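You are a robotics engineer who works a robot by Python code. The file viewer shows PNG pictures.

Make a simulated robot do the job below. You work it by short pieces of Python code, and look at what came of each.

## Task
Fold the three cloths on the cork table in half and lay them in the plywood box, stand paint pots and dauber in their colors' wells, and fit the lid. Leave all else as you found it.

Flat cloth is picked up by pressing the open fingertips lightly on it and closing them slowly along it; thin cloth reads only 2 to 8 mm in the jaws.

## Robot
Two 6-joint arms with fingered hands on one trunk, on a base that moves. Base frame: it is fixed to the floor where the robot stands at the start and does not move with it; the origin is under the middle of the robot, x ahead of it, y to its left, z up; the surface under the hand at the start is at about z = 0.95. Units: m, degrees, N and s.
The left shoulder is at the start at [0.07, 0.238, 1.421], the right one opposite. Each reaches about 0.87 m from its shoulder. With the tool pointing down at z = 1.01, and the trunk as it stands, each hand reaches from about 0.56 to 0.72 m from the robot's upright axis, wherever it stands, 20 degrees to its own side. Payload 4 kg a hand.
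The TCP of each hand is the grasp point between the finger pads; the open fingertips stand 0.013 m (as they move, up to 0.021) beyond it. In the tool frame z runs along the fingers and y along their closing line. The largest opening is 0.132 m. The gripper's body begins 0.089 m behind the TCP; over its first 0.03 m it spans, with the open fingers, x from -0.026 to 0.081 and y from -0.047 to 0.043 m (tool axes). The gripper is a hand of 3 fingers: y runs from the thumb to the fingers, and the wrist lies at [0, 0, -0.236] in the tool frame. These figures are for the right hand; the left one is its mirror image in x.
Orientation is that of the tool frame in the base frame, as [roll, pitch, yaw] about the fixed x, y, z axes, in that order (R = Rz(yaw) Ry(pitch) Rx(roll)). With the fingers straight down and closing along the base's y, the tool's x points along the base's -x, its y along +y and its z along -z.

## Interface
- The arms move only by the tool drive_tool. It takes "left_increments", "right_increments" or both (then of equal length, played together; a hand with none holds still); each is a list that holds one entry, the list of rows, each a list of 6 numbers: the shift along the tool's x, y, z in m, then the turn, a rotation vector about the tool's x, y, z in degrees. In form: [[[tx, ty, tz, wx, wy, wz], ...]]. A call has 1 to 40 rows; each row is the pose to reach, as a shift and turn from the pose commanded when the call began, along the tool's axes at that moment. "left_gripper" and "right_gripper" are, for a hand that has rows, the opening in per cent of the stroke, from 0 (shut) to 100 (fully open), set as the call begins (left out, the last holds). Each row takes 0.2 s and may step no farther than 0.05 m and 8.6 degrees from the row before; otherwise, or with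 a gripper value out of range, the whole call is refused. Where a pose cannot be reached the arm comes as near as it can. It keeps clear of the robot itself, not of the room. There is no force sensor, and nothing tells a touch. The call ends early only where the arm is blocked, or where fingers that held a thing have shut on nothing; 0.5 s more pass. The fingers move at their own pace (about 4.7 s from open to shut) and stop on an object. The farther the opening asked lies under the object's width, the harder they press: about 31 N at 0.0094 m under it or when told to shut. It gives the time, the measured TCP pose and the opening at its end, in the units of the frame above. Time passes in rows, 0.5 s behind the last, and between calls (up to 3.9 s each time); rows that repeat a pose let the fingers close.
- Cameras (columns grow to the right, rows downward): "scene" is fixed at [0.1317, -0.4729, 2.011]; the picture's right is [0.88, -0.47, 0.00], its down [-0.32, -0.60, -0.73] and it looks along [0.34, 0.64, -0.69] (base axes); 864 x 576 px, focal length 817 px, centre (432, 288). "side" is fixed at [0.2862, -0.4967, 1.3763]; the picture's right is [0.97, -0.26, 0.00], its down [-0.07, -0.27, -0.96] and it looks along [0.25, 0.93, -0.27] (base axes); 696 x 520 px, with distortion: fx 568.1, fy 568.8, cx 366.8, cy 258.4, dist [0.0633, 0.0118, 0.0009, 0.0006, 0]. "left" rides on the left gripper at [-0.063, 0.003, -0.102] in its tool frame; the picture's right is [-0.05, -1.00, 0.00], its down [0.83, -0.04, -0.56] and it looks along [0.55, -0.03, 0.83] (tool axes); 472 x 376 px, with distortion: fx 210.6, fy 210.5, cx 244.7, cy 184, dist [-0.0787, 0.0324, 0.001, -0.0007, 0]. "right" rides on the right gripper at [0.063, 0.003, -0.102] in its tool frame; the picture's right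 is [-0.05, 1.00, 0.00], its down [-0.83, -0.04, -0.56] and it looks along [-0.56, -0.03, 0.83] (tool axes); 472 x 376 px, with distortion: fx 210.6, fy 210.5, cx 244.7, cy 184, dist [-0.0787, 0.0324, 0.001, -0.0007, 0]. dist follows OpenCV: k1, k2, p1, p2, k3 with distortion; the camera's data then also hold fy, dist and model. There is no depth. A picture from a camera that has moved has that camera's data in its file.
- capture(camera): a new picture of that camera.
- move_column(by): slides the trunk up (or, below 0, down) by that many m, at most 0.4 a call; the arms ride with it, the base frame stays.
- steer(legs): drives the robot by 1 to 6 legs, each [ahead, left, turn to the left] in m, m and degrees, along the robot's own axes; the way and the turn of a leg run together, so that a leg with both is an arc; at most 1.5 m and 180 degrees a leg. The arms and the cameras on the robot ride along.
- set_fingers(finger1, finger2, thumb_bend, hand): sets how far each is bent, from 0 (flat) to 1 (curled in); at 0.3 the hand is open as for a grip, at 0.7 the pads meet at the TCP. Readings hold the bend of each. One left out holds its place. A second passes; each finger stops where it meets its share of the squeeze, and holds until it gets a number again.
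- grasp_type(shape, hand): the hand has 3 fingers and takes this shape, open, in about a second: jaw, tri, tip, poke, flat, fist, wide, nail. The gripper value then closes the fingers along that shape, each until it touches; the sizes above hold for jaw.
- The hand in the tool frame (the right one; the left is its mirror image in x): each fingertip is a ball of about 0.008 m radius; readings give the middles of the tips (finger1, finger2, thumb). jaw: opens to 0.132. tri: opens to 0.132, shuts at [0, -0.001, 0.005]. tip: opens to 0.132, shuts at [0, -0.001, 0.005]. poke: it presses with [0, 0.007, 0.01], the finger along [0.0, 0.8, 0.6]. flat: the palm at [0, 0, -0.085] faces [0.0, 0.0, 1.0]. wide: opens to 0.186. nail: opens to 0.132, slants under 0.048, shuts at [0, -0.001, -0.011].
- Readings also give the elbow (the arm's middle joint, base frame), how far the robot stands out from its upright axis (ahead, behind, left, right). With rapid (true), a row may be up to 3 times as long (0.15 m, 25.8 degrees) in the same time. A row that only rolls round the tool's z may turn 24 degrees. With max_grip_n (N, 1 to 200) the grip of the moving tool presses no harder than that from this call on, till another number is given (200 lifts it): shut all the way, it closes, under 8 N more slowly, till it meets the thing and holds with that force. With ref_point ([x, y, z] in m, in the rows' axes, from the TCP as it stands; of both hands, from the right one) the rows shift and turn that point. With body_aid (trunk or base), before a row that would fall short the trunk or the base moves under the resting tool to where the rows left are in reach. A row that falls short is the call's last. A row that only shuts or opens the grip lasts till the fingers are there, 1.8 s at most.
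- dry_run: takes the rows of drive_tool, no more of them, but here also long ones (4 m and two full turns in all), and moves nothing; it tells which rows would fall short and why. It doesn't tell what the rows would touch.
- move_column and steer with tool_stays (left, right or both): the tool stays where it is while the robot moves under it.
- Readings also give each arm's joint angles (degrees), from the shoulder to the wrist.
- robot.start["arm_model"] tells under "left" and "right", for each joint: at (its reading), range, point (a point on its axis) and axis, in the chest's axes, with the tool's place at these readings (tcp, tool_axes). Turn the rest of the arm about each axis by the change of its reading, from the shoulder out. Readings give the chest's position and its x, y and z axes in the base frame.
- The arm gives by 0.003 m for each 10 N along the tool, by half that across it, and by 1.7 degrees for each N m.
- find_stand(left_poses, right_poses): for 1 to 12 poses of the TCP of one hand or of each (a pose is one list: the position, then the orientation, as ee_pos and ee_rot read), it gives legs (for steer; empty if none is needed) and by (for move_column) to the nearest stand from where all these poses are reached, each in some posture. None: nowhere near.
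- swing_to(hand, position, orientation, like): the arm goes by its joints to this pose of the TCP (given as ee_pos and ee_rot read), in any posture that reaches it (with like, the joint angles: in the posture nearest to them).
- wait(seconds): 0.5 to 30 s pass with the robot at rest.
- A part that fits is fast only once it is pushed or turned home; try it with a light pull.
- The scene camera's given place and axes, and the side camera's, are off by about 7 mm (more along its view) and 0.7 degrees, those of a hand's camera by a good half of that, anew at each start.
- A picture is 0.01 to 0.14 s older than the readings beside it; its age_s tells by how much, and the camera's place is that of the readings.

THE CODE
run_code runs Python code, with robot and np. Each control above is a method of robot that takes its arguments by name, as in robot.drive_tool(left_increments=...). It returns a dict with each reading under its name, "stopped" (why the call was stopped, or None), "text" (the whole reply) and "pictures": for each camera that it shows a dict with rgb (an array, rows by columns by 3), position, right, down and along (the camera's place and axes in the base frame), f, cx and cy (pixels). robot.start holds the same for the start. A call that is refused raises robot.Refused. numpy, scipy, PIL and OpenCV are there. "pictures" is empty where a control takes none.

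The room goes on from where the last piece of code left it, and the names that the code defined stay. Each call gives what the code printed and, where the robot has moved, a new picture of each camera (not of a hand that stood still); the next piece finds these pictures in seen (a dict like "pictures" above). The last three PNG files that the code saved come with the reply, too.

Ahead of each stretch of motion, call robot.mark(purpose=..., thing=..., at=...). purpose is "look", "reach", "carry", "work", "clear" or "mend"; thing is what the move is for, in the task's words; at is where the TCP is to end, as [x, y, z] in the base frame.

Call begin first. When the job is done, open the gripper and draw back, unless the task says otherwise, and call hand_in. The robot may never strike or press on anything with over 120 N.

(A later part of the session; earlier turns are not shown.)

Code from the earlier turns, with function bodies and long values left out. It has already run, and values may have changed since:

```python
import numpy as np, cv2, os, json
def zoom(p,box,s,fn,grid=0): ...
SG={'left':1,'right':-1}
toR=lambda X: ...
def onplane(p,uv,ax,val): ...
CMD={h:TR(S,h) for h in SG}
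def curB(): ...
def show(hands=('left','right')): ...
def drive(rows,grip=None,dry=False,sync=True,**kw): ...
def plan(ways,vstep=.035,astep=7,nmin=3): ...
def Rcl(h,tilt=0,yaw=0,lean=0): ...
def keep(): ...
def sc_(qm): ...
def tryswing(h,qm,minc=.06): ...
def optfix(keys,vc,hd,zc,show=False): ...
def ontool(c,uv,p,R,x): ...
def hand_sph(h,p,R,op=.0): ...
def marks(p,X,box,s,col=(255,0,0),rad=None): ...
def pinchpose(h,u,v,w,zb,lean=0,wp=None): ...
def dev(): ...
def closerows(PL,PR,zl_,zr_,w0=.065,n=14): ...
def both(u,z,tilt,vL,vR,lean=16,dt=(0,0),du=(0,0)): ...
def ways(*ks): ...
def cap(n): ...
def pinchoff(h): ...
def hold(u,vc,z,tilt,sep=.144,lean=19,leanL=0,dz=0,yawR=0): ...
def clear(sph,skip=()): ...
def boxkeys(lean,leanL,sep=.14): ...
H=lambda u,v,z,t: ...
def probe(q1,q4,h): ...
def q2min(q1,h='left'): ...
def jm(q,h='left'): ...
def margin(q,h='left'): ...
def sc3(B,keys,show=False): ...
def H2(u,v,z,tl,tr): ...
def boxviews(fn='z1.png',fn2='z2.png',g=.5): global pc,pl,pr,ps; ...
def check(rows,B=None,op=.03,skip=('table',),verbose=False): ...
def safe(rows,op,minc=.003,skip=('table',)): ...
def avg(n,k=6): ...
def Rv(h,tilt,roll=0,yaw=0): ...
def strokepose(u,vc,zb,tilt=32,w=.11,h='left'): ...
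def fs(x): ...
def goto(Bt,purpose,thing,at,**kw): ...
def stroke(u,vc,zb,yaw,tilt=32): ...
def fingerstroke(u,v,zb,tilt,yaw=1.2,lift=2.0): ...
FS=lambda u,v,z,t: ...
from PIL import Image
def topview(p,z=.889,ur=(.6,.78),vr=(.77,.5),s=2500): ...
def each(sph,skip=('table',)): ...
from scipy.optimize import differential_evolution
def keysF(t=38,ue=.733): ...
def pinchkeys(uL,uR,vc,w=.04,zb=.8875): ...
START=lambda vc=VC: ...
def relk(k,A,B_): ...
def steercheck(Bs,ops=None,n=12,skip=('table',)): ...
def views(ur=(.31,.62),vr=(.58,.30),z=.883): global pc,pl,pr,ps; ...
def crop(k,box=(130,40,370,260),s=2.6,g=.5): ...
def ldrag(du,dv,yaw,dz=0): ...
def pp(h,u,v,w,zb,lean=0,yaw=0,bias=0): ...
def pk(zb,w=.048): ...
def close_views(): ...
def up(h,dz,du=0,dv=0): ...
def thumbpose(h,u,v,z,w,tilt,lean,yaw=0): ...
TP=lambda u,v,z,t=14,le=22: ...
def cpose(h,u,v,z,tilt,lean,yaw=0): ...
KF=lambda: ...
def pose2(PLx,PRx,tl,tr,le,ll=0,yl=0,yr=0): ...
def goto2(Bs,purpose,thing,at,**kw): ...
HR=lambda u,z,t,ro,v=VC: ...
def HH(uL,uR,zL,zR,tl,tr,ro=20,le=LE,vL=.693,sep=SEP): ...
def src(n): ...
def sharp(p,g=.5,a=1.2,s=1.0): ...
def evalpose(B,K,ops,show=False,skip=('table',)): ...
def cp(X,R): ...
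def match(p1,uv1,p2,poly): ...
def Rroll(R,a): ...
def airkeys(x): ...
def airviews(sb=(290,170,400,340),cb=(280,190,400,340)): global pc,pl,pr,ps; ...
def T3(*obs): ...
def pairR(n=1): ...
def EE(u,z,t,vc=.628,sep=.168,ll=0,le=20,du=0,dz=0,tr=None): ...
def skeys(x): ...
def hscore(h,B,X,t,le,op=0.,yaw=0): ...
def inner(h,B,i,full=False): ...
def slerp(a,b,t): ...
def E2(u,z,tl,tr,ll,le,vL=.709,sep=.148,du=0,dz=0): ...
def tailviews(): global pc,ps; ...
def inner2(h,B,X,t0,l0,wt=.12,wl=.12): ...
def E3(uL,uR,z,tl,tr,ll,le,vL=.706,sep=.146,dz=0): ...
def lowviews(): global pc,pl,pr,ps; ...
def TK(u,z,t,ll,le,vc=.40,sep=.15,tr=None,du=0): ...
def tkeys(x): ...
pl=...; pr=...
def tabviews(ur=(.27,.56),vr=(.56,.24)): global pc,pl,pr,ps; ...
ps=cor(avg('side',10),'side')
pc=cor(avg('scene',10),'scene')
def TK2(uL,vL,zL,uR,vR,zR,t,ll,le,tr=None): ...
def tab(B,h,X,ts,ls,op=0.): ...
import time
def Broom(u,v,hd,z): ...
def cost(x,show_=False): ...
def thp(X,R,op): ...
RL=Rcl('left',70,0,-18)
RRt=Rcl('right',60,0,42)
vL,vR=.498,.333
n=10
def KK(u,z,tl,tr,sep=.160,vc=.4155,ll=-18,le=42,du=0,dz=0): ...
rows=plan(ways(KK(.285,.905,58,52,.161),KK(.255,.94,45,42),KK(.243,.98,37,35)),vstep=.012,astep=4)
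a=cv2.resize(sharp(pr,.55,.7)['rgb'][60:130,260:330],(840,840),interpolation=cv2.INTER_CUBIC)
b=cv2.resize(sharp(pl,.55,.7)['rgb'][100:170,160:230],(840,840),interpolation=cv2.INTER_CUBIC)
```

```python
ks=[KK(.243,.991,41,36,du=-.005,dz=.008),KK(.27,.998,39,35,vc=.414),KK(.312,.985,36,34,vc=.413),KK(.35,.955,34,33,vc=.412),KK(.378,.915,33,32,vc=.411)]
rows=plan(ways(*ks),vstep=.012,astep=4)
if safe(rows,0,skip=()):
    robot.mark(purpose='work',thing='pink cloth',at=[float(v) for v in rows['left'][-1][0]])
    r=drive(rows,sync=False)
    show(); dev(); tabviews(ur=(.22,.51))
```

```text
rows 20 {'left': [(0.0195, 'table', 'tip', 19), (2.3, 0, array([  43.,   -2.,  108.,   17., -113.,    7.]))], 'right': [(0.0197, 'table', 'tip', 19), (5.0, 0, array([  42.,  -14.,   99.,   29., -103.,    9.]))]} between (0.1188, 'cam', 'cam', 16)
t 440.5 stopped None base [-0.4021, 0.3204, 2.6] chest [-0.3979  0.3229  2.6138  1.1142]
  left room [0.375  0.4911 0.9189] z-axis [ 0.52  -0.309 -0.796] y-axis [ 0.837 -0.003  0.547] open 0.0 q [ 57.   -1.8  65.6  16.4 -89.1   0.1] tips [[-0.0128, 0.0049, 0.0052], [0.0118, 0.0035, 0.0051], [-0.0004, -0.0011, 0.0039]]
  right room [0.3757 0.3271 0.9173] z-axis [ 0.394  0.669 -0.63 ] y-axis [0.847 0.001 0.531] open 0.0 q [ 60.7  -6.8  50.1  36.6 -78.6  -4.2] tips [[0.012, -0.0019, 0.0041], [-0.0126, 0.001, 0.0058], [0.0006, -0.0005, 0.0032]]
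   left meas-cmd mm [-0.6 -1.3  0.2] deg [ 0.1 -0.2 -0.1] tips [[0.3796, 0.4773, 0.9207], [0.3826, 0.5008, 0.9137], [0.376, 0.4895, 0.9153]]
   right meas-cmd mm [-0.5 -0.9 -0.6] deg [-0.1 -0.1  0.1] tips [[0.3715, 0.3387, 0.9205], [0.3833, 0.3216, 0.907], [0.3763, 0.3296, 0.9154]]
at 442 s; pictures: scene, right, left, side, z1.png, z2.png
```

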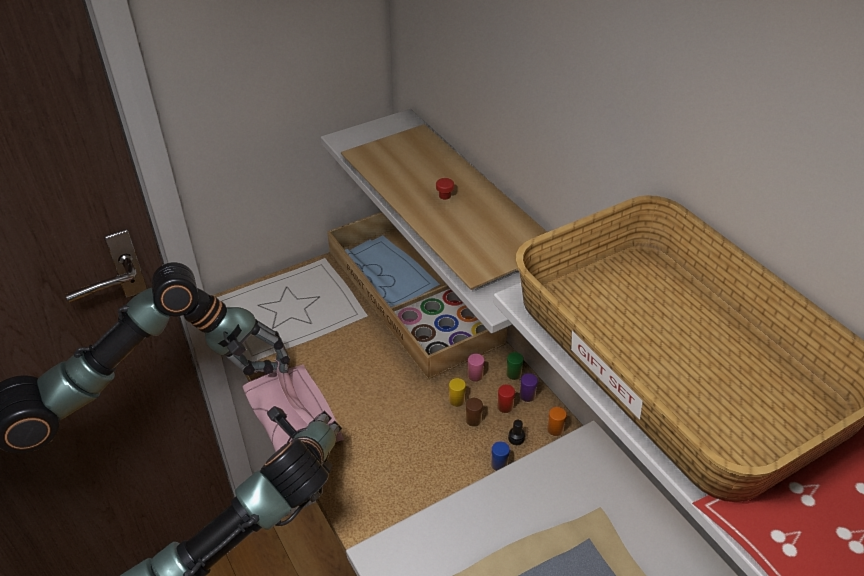

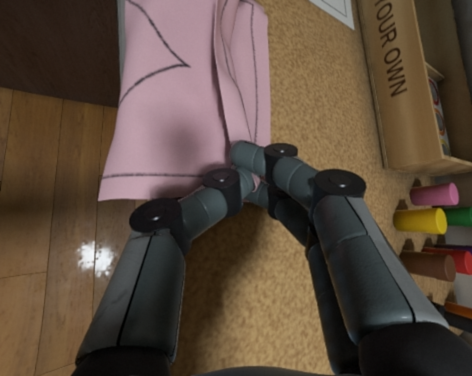

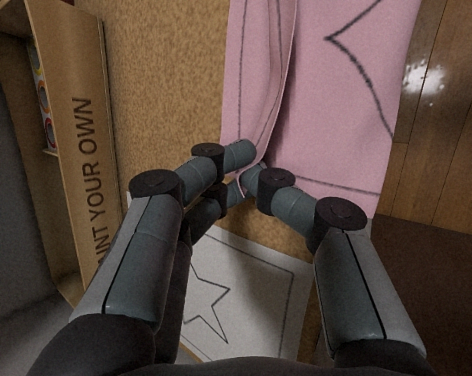

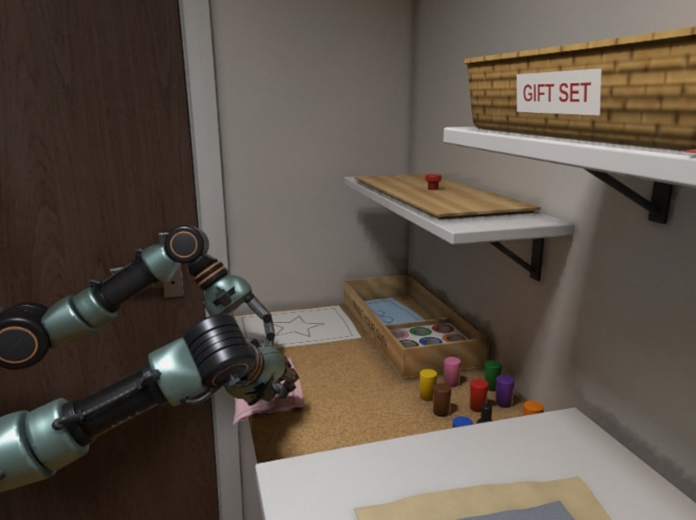

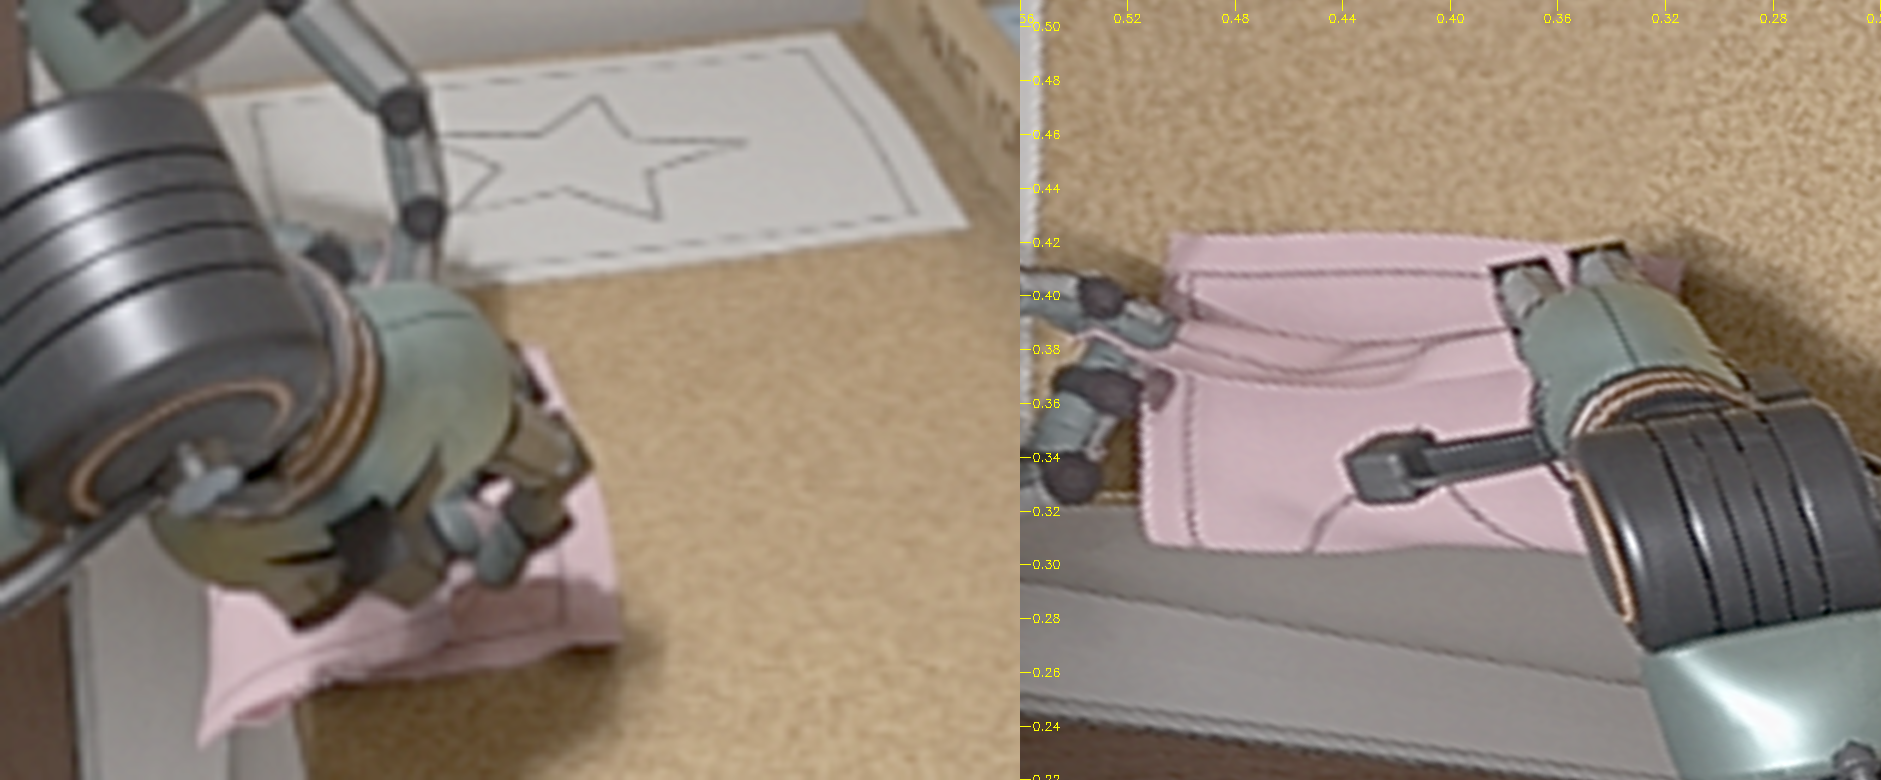

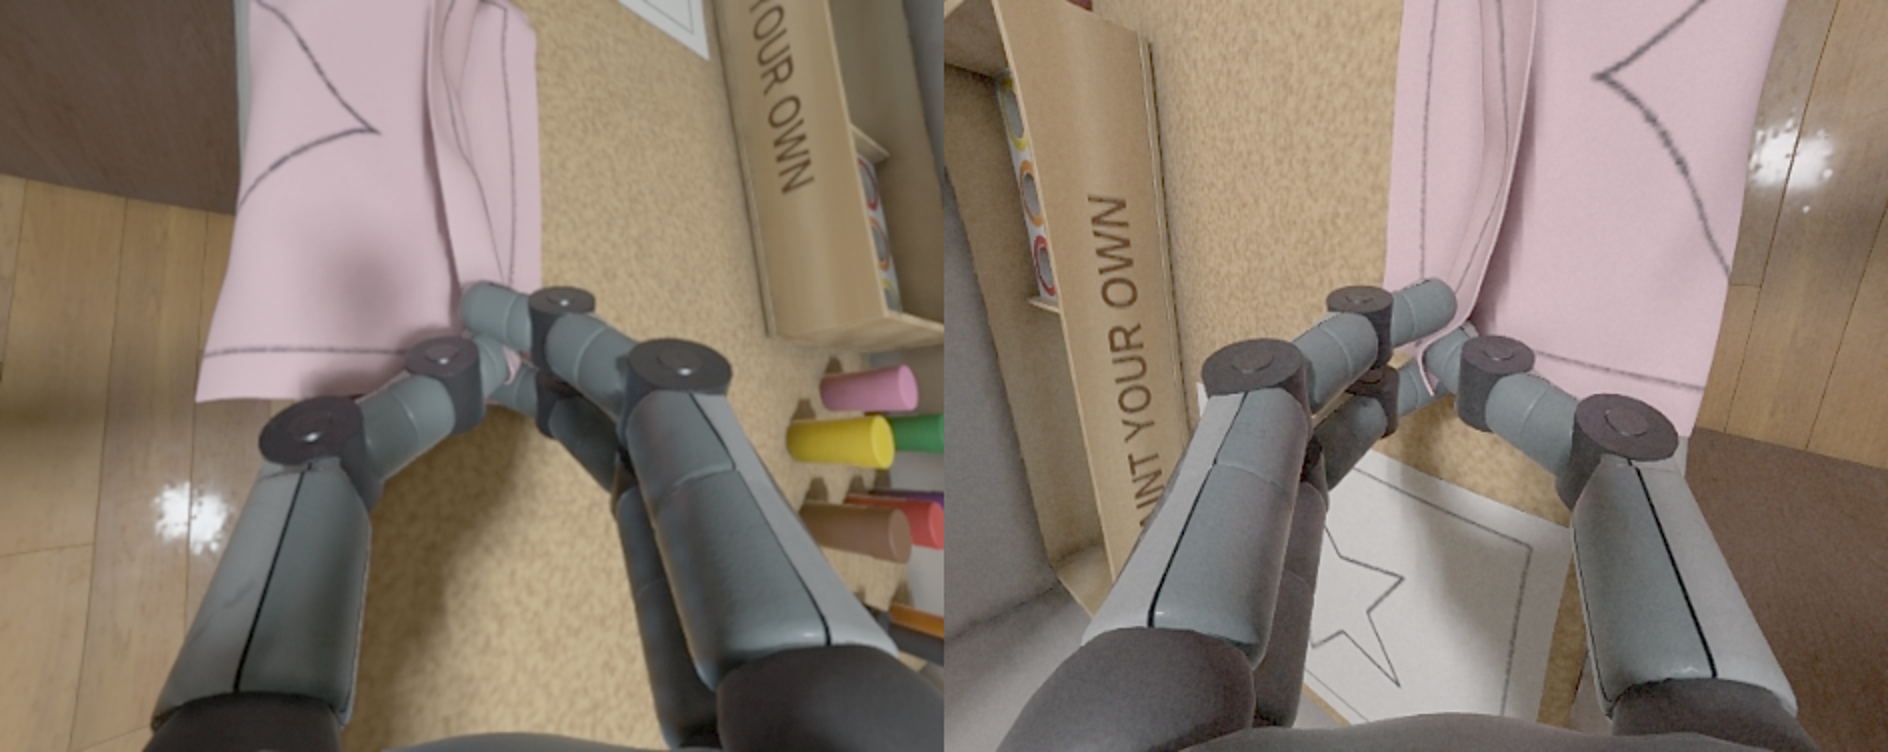

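```python
print('tip',T3((pr,(189,65.7)),(pl,(325,38.3))))
print('R fold end',T3((pr,(98.5,200)),(ps,(233,424.5))))
print('L fold end',T3((pl,(373,219)),(pc,(243.5,388))))
for uv in [(270,100),(271,140),(268,20)]: print('far edge R cam',onplane(pr,uv,2,.883).round(4))
for uv in [(229,0),(224,70),(221,138)]: print('far edge L cam',onplane(pl,uv,2,.883).round(4))
print(onplane(ps,(303.5,406.5),2,.883).round(4))
zoom(sharp(ps,.55,.9),(222,385,312,435),14,'z1.png',5)
```

```text
tip (array([0.3502, 0.4126, 0.883 ]), np.float64(0.5))
R fold end (array([0.3003, 0.3159, 0.8723]), np.float64(0.8))
L fold end (array([0.3089, 0.516 , 0.872 ]), np.float64(3.0))
far edge R cam [0.4222 0.4028 0.883 ]
far edge R cam [0.4204 0.3655 0.883 ]
far edge R cam [0.427  0.4903 0.883 ]
far edge L cam [0.4201 0.3781 0.883 ]
far edge L cam [0.4226 0.4242 0.883 ]
far edge L cam [0.4236 0.4755 0.883 ]
[0.414 0.317 0.883]
at 442 s; pictures: z1.png
```

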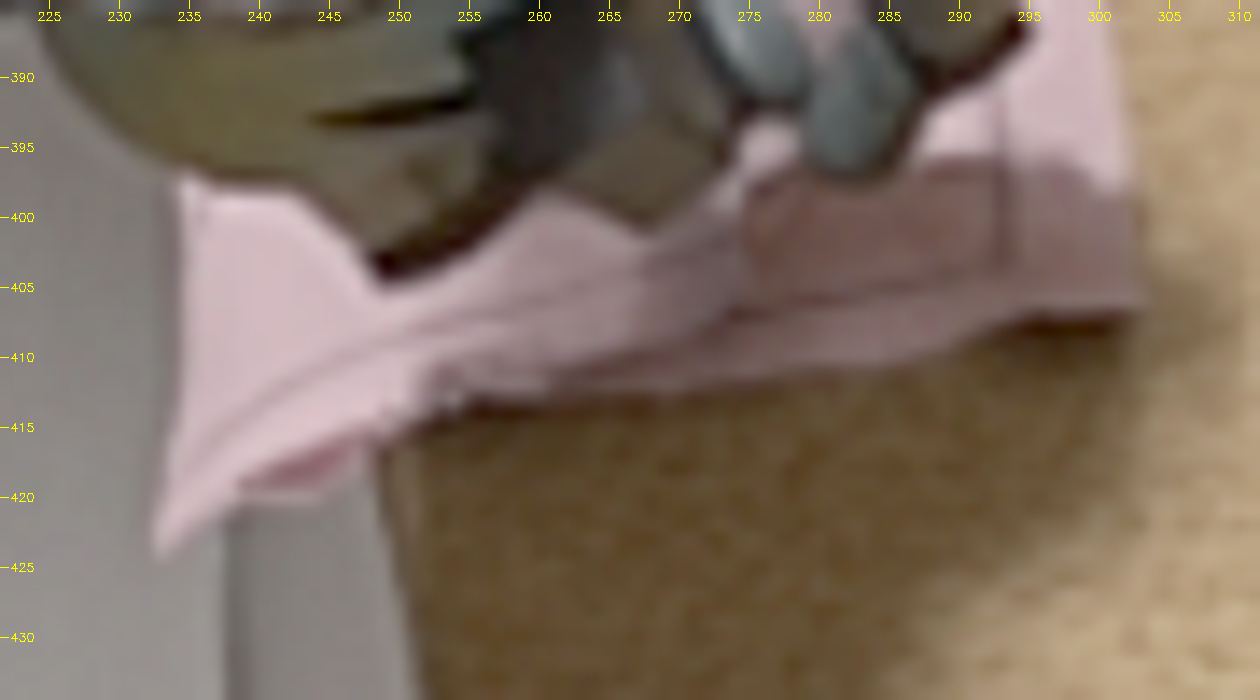

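```python
k=KK(.390,.907,24,26,sep=.163,vc=.4125,du=.006,dz=-.001)
rows=plan(ways(k),vstep=.008,astep=3)
if safe(rows,0,skip=()):
    robot.mark(purpose='work',thing='pink cloth',at=[float(v) for v in rows['left'][-1][0]])
    r=drive(rows,sync=False)
    show(); dev(); tabviews(ur=(.22,.51))
```

```text
rows 5 {'left': [(0.0121, 'table', 'tip', 4), (18.9, 0, array([ 58.,  -2.,  64.,  17., -89.,   0.]))], 'right': [(0.0127, 'table', 'tip', 4), (15.8, 0, array([ 61.,  -7.,  49.,  37., -78.,  -4.]))]} between (0.1191, 'cam', 'cam', 0)
t 444.5 stopped None base [-0.4022, 0.3204, 2.6] chest [-0.3977  0.3228  2.6138  1.1143]
  left room [0.3911 0.4943 0.9111] z-axis [ 0.391 -0.31  -0.867] y-axis [0.912 0.004 0.41 ] open 0.0 q [ 69.1  -1.2  43.1  17.2 -87.5   0.2] tips [[-0.0128, 0.0049, 0.0052], [0.0118, 0.0035, 0.0051], [-0.0004, -0.0011, 0.0039]]
  right room [0.3855 0.3273 0.9094] z-axis [ 0.327  0.667 -0.669] y-axis [0.897 0.003 0.441] open 0.0 q [ 69.5  -6.2  33.   38.4 -76.3  -5.3] tips [[0.0118, -0.0022, 0.0025], [-0.0126, 0.001, 0.0058], [0.0006, -0.0005, 0.0032]]
   left meas-cmd mm [-0.1 -1.2  0.6] deg [-0.1 -0.2  0.2] tips [[0.3961, 0.4805, 0.9122], [0.3978, 0.5039, 0.9048], [0.3916, 0.4927, 0.9074]]
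   right meas-cmd mm [ 0.  -0.6 -1.2] deg [-0.2 -0.2  0.1] tips [[0.3809, 0.3378, 0.9138], [0.3921, 0.3218, 0.8984], [0.386, 0.3299, 0.9074]]
at 444 s; pictures: scene, right, left, side, z1.png, z2.png
```

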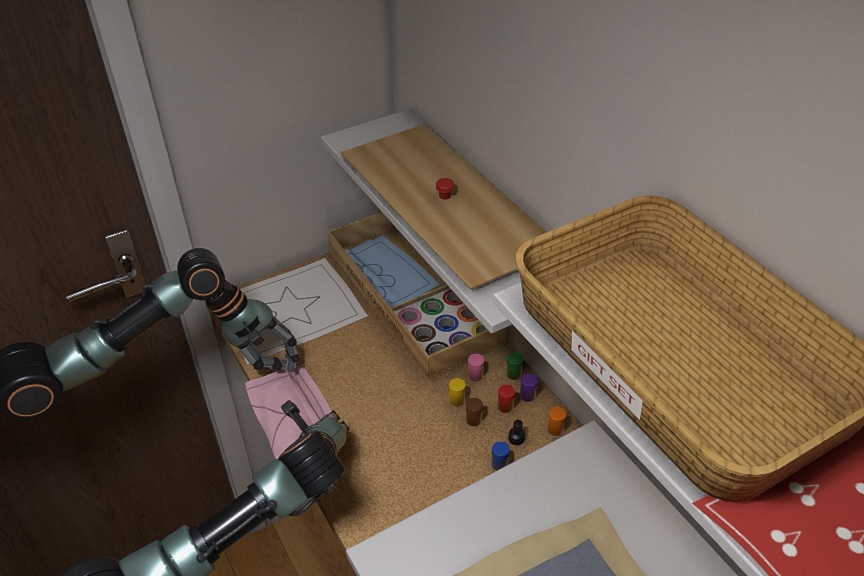

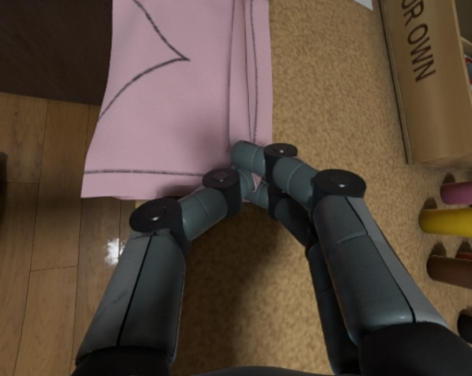

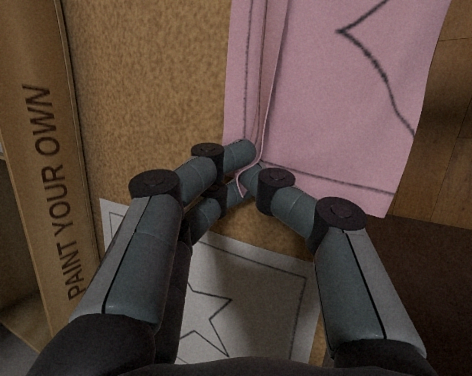

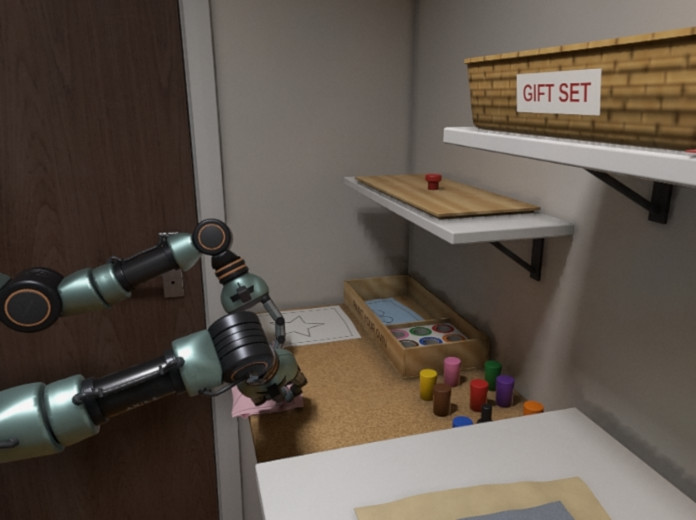

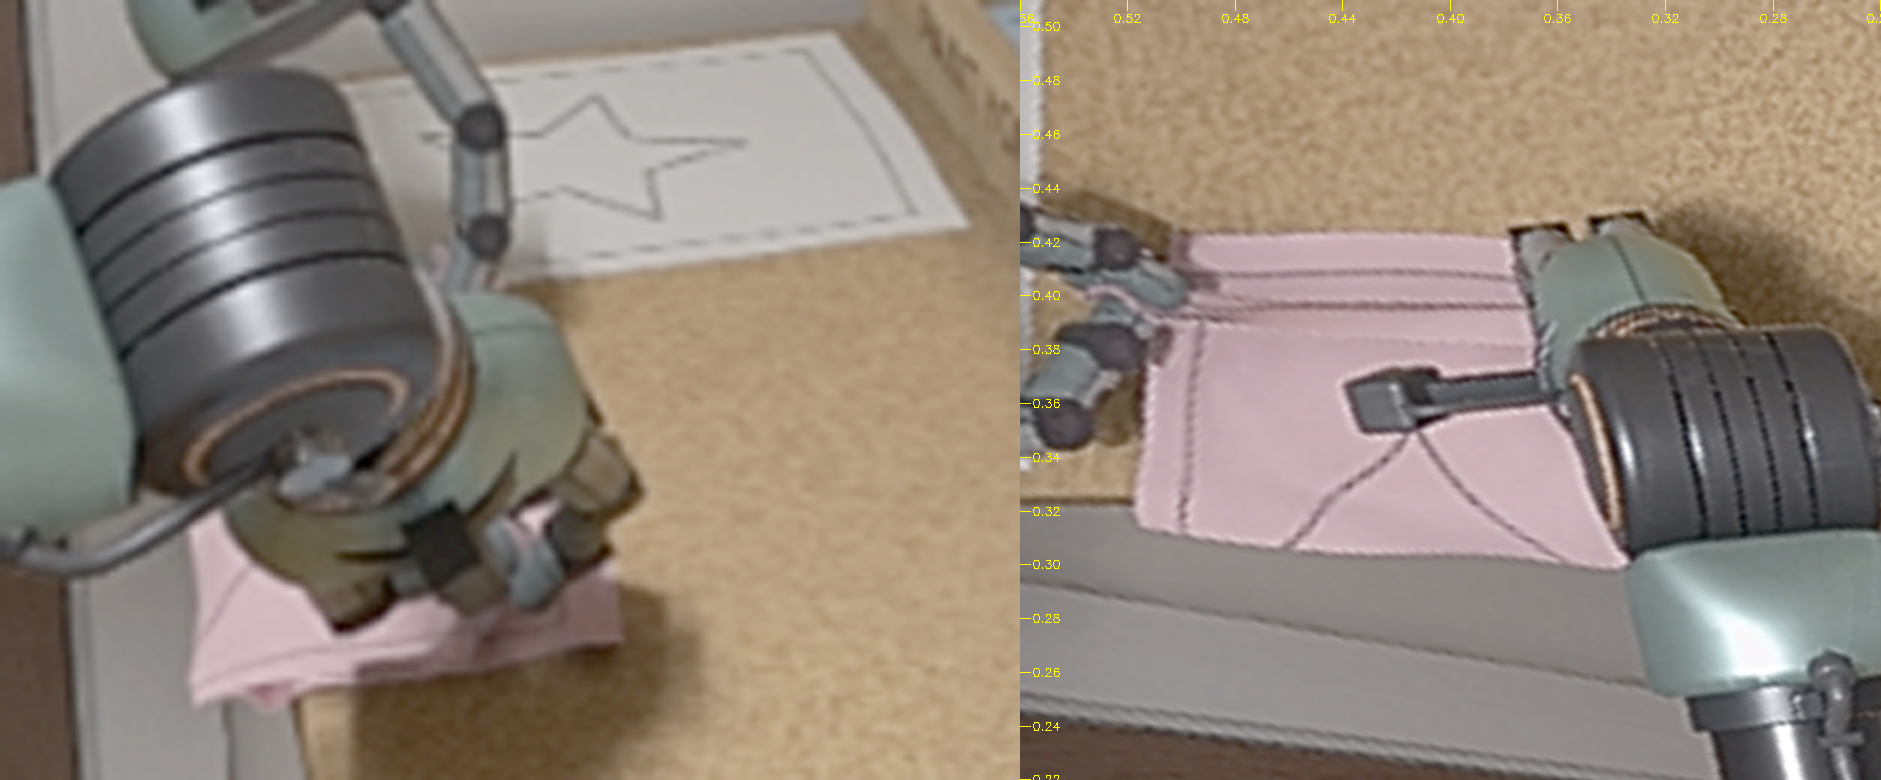

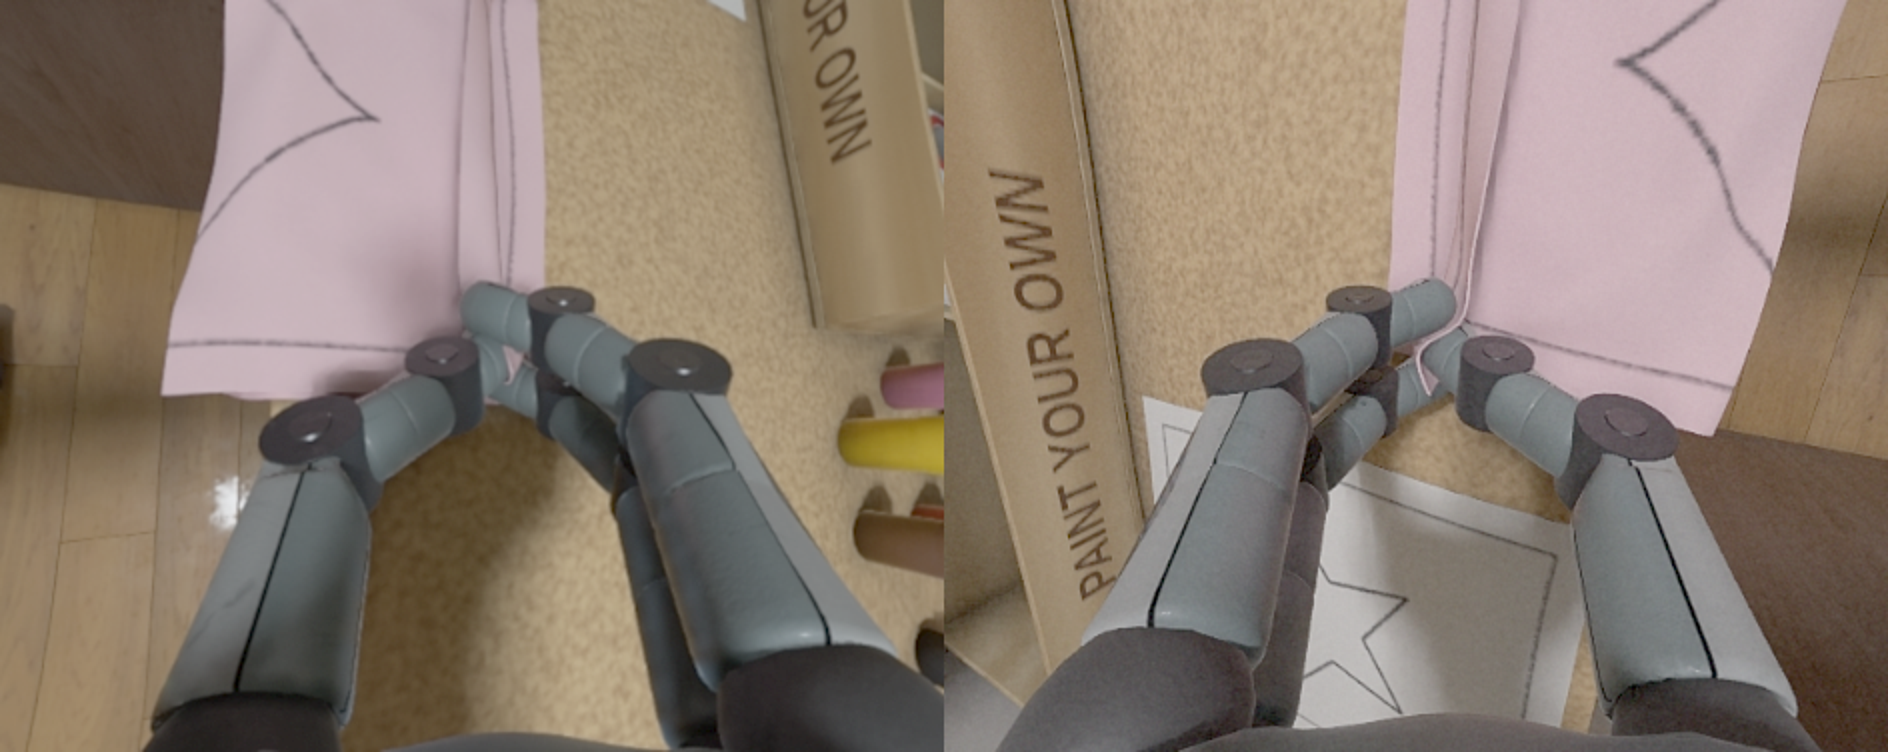

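```python
bk=[(.635,.995),(.69,.95),(.722,.915),(.735,.925)]
def bscore(B,ll,le,ts,show_=False,vc=.630,sep=.162):
    w=99
    for (u,z),(tl,tr) in zip(bk,ts):
        K={'left':cp([u,vc+sep/2,z],Rcl('left',tl,0,ll)),'right':cp([u,vc-sep/2,z],Rcl('right',tr,0,le))}
        w=min(w,evalpose(B,K,{'left':.005 if u<.73 else .025,'right':.005 if u<.73 else .025},show_))
    return w
def cost(x,show_=False):
    B=np.array(x[:4]); ts=[(x[6],x[7]),((x[6]+x[8])/2,(x[7]+x[9])/2),(x[8],x[9]),(x[8]+3,x[9]+3)]
    return -min(bscore(B,x[4],x[5],ts,show_),5)+.03*abs(x[5])+.02*(x[8]+x[9])+2*abs(B[3]-1.114)
for sd in (1,2):
    t0=time.time()
    res=differential_evolution(cost,[(-.16,-.062),(.30,.434),(2,17),(1.05,1.3),(-8,10),(8,45),(30,60),(30,60),(28,55),(28,55)],maxiter=45,popsize=8,seed=sd,tol=1e-4,polish=False)
    print(res.x.round(3),res.fun,time.time()-t0); cost(res.x,True)
```

```text
[-0.076  0.411 13.811  1.112  7.966 29.592 45.09  32.941 36.217 29.56 ] -2.7933643632509457 17.06864333152771
   left [0.632 0.71  0.998] [ 53. -13.  86. -13. -93.  -7.] 19.8 {'handle': (0.0278, 'upper')}
   right [0.633 0.547 0.998] [ 55. -20.  81.   4. -97.  17.] 5.2 {'shelf': (0.0239, 'wrist')}
   between (0.0495, 'cam', 'cam')
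   left [0.687 0.71  0.953] [ 60. -11.  63. -11. -83.  -3.] 22.7 {'handle': (0.0171, 'elbow'), 'bfront': (0.011, 'finger'), 'bleft': (0.0274, 'tip')}
   right [0.688 0.547 0.953] [ 60. -15.  62.  10. -85.  16.] 22.2 {'shelf': (0.0131, 'wrist'), 'bfront': (0.019, 'finger'), 'bdiv': (0.028, 'tip')}
   between (0.0483, 'cam', 'cam')
   left [0.719 0.71  0.919] [ 70. -10.  40. -10. -73.  -0.] 10.8 {'handle': (0.0176, 'upper'), 'bfront': (0.0296, 'finger'), 'bback': (0.028, 'finger'), 'bleft': (0.0243, 'tip')}
   right [0.72  0.547 0.918] [ 65. -12.  46.  13. -75.  14.] 13.9 {'back': (0.0263, 'finger'), 'bback': (0.0206, 'finger'), 'bdiv': (0.0016, 'finger')}
   between (0.0473, 'cam', 'cam')
   left [0.732 0.71  0.929] [ 71. -10.  37. -10. -69.   0.] 9.7 {'back': (0.018, 'tip'), 'handle': (0.0185, 'upper'), 'bback': (0.008, 'tip'), 'bleft': (0.0243, 'tip')}
   right [0.733 0.547 0.928] [ 67. -12.  44.  13. -72.  12.] 12.9 {'back': (0.0125, 'finger'), 'bback': (0.0044, 'tip'), 'bdiv': (0.0055, 'finger')}
   between (0.0473, 'cam', 'cam')
[-0.066  0.406 15.492  1.103  8.881 29.875 44.598 32.961 32.596 29.007] -2.8490297548236936 16.679601907730103
   left [0.632 0.71  0.998] [ 54. -15.  86. -14. -94.  -8.] 14.2 {}
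   right [0.633 0.547 0.998] [ 54. -20.  84.   3. -99.  18.] 6.2 {'shelf': (0.0235, 'wrist')}
   between (0.0488, 'cam', 'cam')
   left [0.687 0.71  0.954] [ 62. -13.  62. -13. -85.  -4.] 21.8 {'shelf': (0.0279, 'wrist'), 'handle': (0.0245, 'elbow'), 'bfront': (0.0132, 'finger'), 'bleft': (0.0274, 'tip')}
   right [0.688 0.547 0.953] [ 58. -14.  68.   9. -88.  17.] 24.6 {'shelf': (0.013, 'wrist'), 'bfront': (0.0193, 'finger'), 'bdiv': (0.0279, 'tip')}
   between (0.0471, 'cam', 'cam')
   left [0.72  0.71  0.919] [ 75. -12.  31. -11. -74.   0.] 6.6 {'shelf': (0.026, 'wrist'), 'handle': (0.0253, 'upper'), 'bback': (0.0258, 'finger'), 'bleft': (0.0243, 'tip')}
   right [0.72  0.547 0.918] [ 63. -11.  53.  13. -80.  16.] 17.4 {'back': (0.0257, 'finger'), 'bback': (0.0202, 'finger'), 'bdiv': (0.0019, 'finger')}
   between (0.0461, 'cam', 'cam')
   left [0.732 0.71  0.929] [ 77. -12.  28. -11. -70.   1.] 5.1 {'shelf': (0.023, 'wrist'), 'back': (0.0172, 'tip'), 'handle': (0.0283, 'upper'), 'bback': (0.0072, 'tip'), 'bleft': (0.0243, 'tip')}
   right [0.733 0.547 0.928] [ 64. -11.  51.  13. -77.  14.] 16.6 {'back': (0.012, 'finger'), 'bback': (0.0043, 'tip'), 'bdiv': (0.0058, 'finger')}
   between (0.0461, 'cam', 'cam')
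at 444 s; pictures: none, as the robot has not moved
```

```python
B=curB()
tab(B,'left',[.318,.498,.89],[35,40,45,50],[-8,-5,-2,0,2,4,6])
tab(B,'right',[.312,.334,.89],[35,40,45,50],[26,29,32,35,38])
bk=[(.635,.995),(.69,.952),(.720,.92),(.733,.929)]
for ll,le in ((0,33),(3,33)):
    f=lambda y,s=False:cost(np.r_[y[:3],1.1143,ll,le,y[3:]],s)
    res=differential_evolution(f,[(-.16,-.062),(.30,.434),(2,17),(30,60),(30,60),(28,55),(28,55)],maxiter=40,popsize=8,seed=1,tol=1e-4,polish=False)
    print(ll,le,res.x.round(3),res.fun); f(res.x,True)
```

```text
left [0.318, 0.498, 0.89]
       [-8, -5, -2, 0, 2, 4, 6]
   35 [19.0, 19.0, 17.0, 13.0, 10.0, 6.0, 2.0]
   40 [24.0, 18.0, 12.0, 8.0, 4.0, -0.0, -4.0]
   45 [20.0, 13.0, 6.0, 2.0, -2.0, -7.0, -11.0]
   50 [16.0, 8.0, 1.0, -4.0, -8.0, -13.0, -17.0]
right [0.312, 0.334, 0.89]
       [26, 29, 32, 35, 38]
   35 [0.0, 6.0, 11.0, 16.0, 21.0]
   40 [-6.0, -0.0, 5.0, 11.0, 17.0]
   45 [-13.0, -6.0, 0.0, 6.0, 12.0]
   50 [-19.0, -12.0, -5.0, 2.0, 8.0]
0 33 [-0.073  0.362 16.698 57.964 31.252 38.821 28.591] -2.6611524121466705
   left [0.631 0.711 0.997] [ 46.  -4.  91.   9. -80. -10.] 35.1 {'wall': (0.0203, 'wrist')}
   right [0.633 0.546 0.998] [ 56. -20.  77.   6. -94.  20.] 6.1 {'shelf': (0.0153, 'wrist')}
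   between (0.0787, 'cam', 'cam')
   left [0.687 0.711 0.955] [ 57.  -5.  66.   6. -75. -10.] 23.9 {'wall': (0.0203, 'wrist'), 'handle': (0.0155, 'elbow'), 'bfront': (0.0053, 'finger'), 'bleft': (0.0281, 'tip')}
   right [0.688 0.546 0.955] [ 62. -15.  58.  12. -82.  18.] 20.2 {'shelf': (0.0126, 'wrist'), 'bfront': (0.0214, 'finger'), 'bdiv': (0.0292, 'tip')}
   between (0.072, 'cam', 'cam')
   left [0.717 0.711 0.924] [ 72.  -5.  35.   5. -69. -10.] 8.3 {'wall': (0.0203, 'wrist'), 'handle': (0.0145, 'elbow'), 'bfront': (0.0262, 'finger'), 'bleft': (0.0242, 'tip')}
   right [0.718 0.546 0.923] [ 67. -12.  42.  16. -72.  16.] 12.1 {'back': (0.0263, 'finger'), 'bback': (0.0217, 'finger'), 'bdiv': (0.0045, 'finger')}
   between (0.0675, 'cam', 'cam')
   left [0.73  0.711 0.932] [ 74.  -5.  31.   5. -64. -10.] 6.7 {'back': (0.0217, 'tip'), 'wall': (0.0203, 'wrist'), 'handle': (0.0176, 'elbow'), 'bback': (0.0117, 'tip'), 'bleft': (0.0242, 'tip')}
   right [0.731 0.546 0.932] [ 69. -12.  40.  15. -69.  14.] 10.9 {'back': (0.0125, 'finger'), 'bback': (0.0058, 'tip'), 'bdiv': (0.0077, 'finger')}
   between (0.0675, 'cam', 'cam')
3 33 [-0.064  0.405 14.106 49.025 31.546 30.003 28.724] -2.834865668801705
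   left [0.632 0.711 0.998] [ 49.  -9.  92.  -3. -92.  -8.] 23.1 {'handle': (0.0248, 'upper')}
   right [0.633 0.546 0.998] [ 53. -20.  83.   7. -97.  18.] 5.8 {'shelf': (0.0169, 'wrist')}
   between (0.0665, 'cam', 'cam')
   left [0.687 0.711 0.956] [ 59.  -9.  66.  -4. -86.  -6.] 24.0 {'shelf': (0.0294, 'wrist'), 'handle': (0.0128, 'elbow'), 'bfront': (0.014, 'finger'), 'bleft': (0.0278, 'tip')}
   right [0.688 0.546 0.955] [ 58. -14.  65.  13. -86.  16.] 23.7 {'shelf': (0.0126, 'wrist'), 'bfront': (0.0211, 'finger'), 'bdiv': (0.0292, 'tip')}
   between (0.0623, 'cam', 'cam')
   left [0.718 0.711 0.924] [ 76.  -8.  31.  -3. -77.  -4.] 6.7 {'shelf': (0.0154, 'wrist'), 'handle': (0.0227, 'upper'), 'bback': (0.0281, 'finger'), 'bleft': (0.0242, 'tip')}
   right [0.718 0.546 0.923] [ 62. -12.  51.  17. -78.  14.] 16.6 {'back': (0.0264, 'finger'), 'bback': (0.0217, 'finger'), 'bdiv': (0.0044, 'finger')}
   between (0.0606, 'cam', 'cam')
   left [0.73  0.711 0.933] [ 77.  -8.  29.  -2. -73.  -4.] 5.5 {'shelf': (0.013, 'wrist'), 'back': (0.0193, 'finger'), 'handle': (0.0264, 'upper'), 'bback': (0.0094, 'tip'), 'bleft': (0.0242, 'tip')}
   right [0.731 0.546 0.932] [ 64. -12.  49.  16. -75.  12.] 15.7 {'back': (0.0126, 'finger'), 'bback': (0.0058, 'tip'), 'bdiv': (0.0076, 'finger')}
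   between (0.0606, 'cam', 'cam')
at 444 s; pictures: none, as the robot has not moved
```

```python
ks=[KK(.393,.910,26,28,sep=.163,vc=.4125,du=.006,dz=-.001),KK(.414,.922,33,36,sep=.165,vc=.4125,du=.006),KK(.40,.955,37,38,sep=.168,vc=.414,ll=-14,le=40),
    KK(.325,.952,42,42,sep=.168,vc=.416,ll=-7,le=38),KK(.283,.905,44,44,sep=.166,vc=.417,ll=-5,le=38)]
r0=plan(ways(ks[0]),nmin=3)
sv=dict(CMD)
for h in SG: CMD[h]=ks[0][h]
r1=plan(ways(*ks[1:3]),vstep=.009,astep=4)
for h in SG: CMD[h]=ks[2][h]
r2=plan(ways(*ks[3:]),vstep=.022,astep=5)
CMD.update(sv)
rows={h:r0[h]+r1[h]+r2[h] for h in SG}
for p,R in rows['right']: print(toR(p).round(3),end=' ')
if safe(rows,.045,skip=(),minc=-.003):
    robot.mark(purpose='reach',thing='pink cloth',at=[float(v) for v in rows['left'][-1][0]])
    r=drive(rows,grip={'left':.045,'right':.045},sync=False)
    show(); tabviews(ur=(.22,.51))
```

```text
[0.386 0.328 0.911] [0.388 0.328 0.913] [0.388 0.328 0.914] [0.39  0.328 0.914] [0.394 0.328 0.914] [0.4   0.327 0.915] [0.406 0.327 0.919] [0.409 0.327 0.925] [0.408 0.327 0.933] [0.406 0.327 0.94 ] [0.403 0.327 0.947] [0.401 0.327 0.953] [0.399 0.327 0.956] [0.398 0.327 0.958] [0.394 0.327 0.958] [0.383 0.327 0.958] [0.366 0.328 0.957] [0.346 0.328 0.956] [0.327 0.329 0.955] [0.309 0.33  0.949] [0.296 0.33  0.935] [0.287 0.331 0.921] [0.282 0.331 0.911] [0.28  0.331 0.908]   rows 24 {'left': [(0.0034, 'table', 'tip', 0), (2.3, 23, array([ 33., -12., 105.,  -7., -93.,  -3.]))], 'right': [(0.0035, 'table', 'tip', 0), (1.5, 23, array([ 34., -15.,  94.,  24., -85.,  -5.]))]} between (0.0893, 'cam', 'cam', 23)
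t 449.7 stopped None base [-0.4021, 0.3204, 2.6] chest [-0.399   0.3226  2.6135  1.1143]
  left room [0.2786 0.4996 0.909 ] z-axis [ 0.691 -0.086 -0.718] y-axis [ 0.721 -0.002  0.693] open 0.0452 q [ 33.1 -12.5 104.5  -7.2 -93.5  -3.1] tips [[-0.0118, 0.0311, 0.0054], [0.0121, 0.03, 0.0048], [0.0001, -0.0312, 0.0042]]
  right room [0.2792 0.3297 0.9063] z-axis [ 0.545  0.615 -0.57 ] y-axis [ 0.723 -0.001  0.691] open 0.0458 q [ 33.7 -14.3  94.1  23.7 -85.5  -4.5] tips [[0.0123, 0.0303, 0.0054], [-0.0124, 0.0295, 0.0049], [0.0, -0.0317, 0.0037]]
at 450 s; pictures: scene, right, left, side, z1.png, z2.png
```

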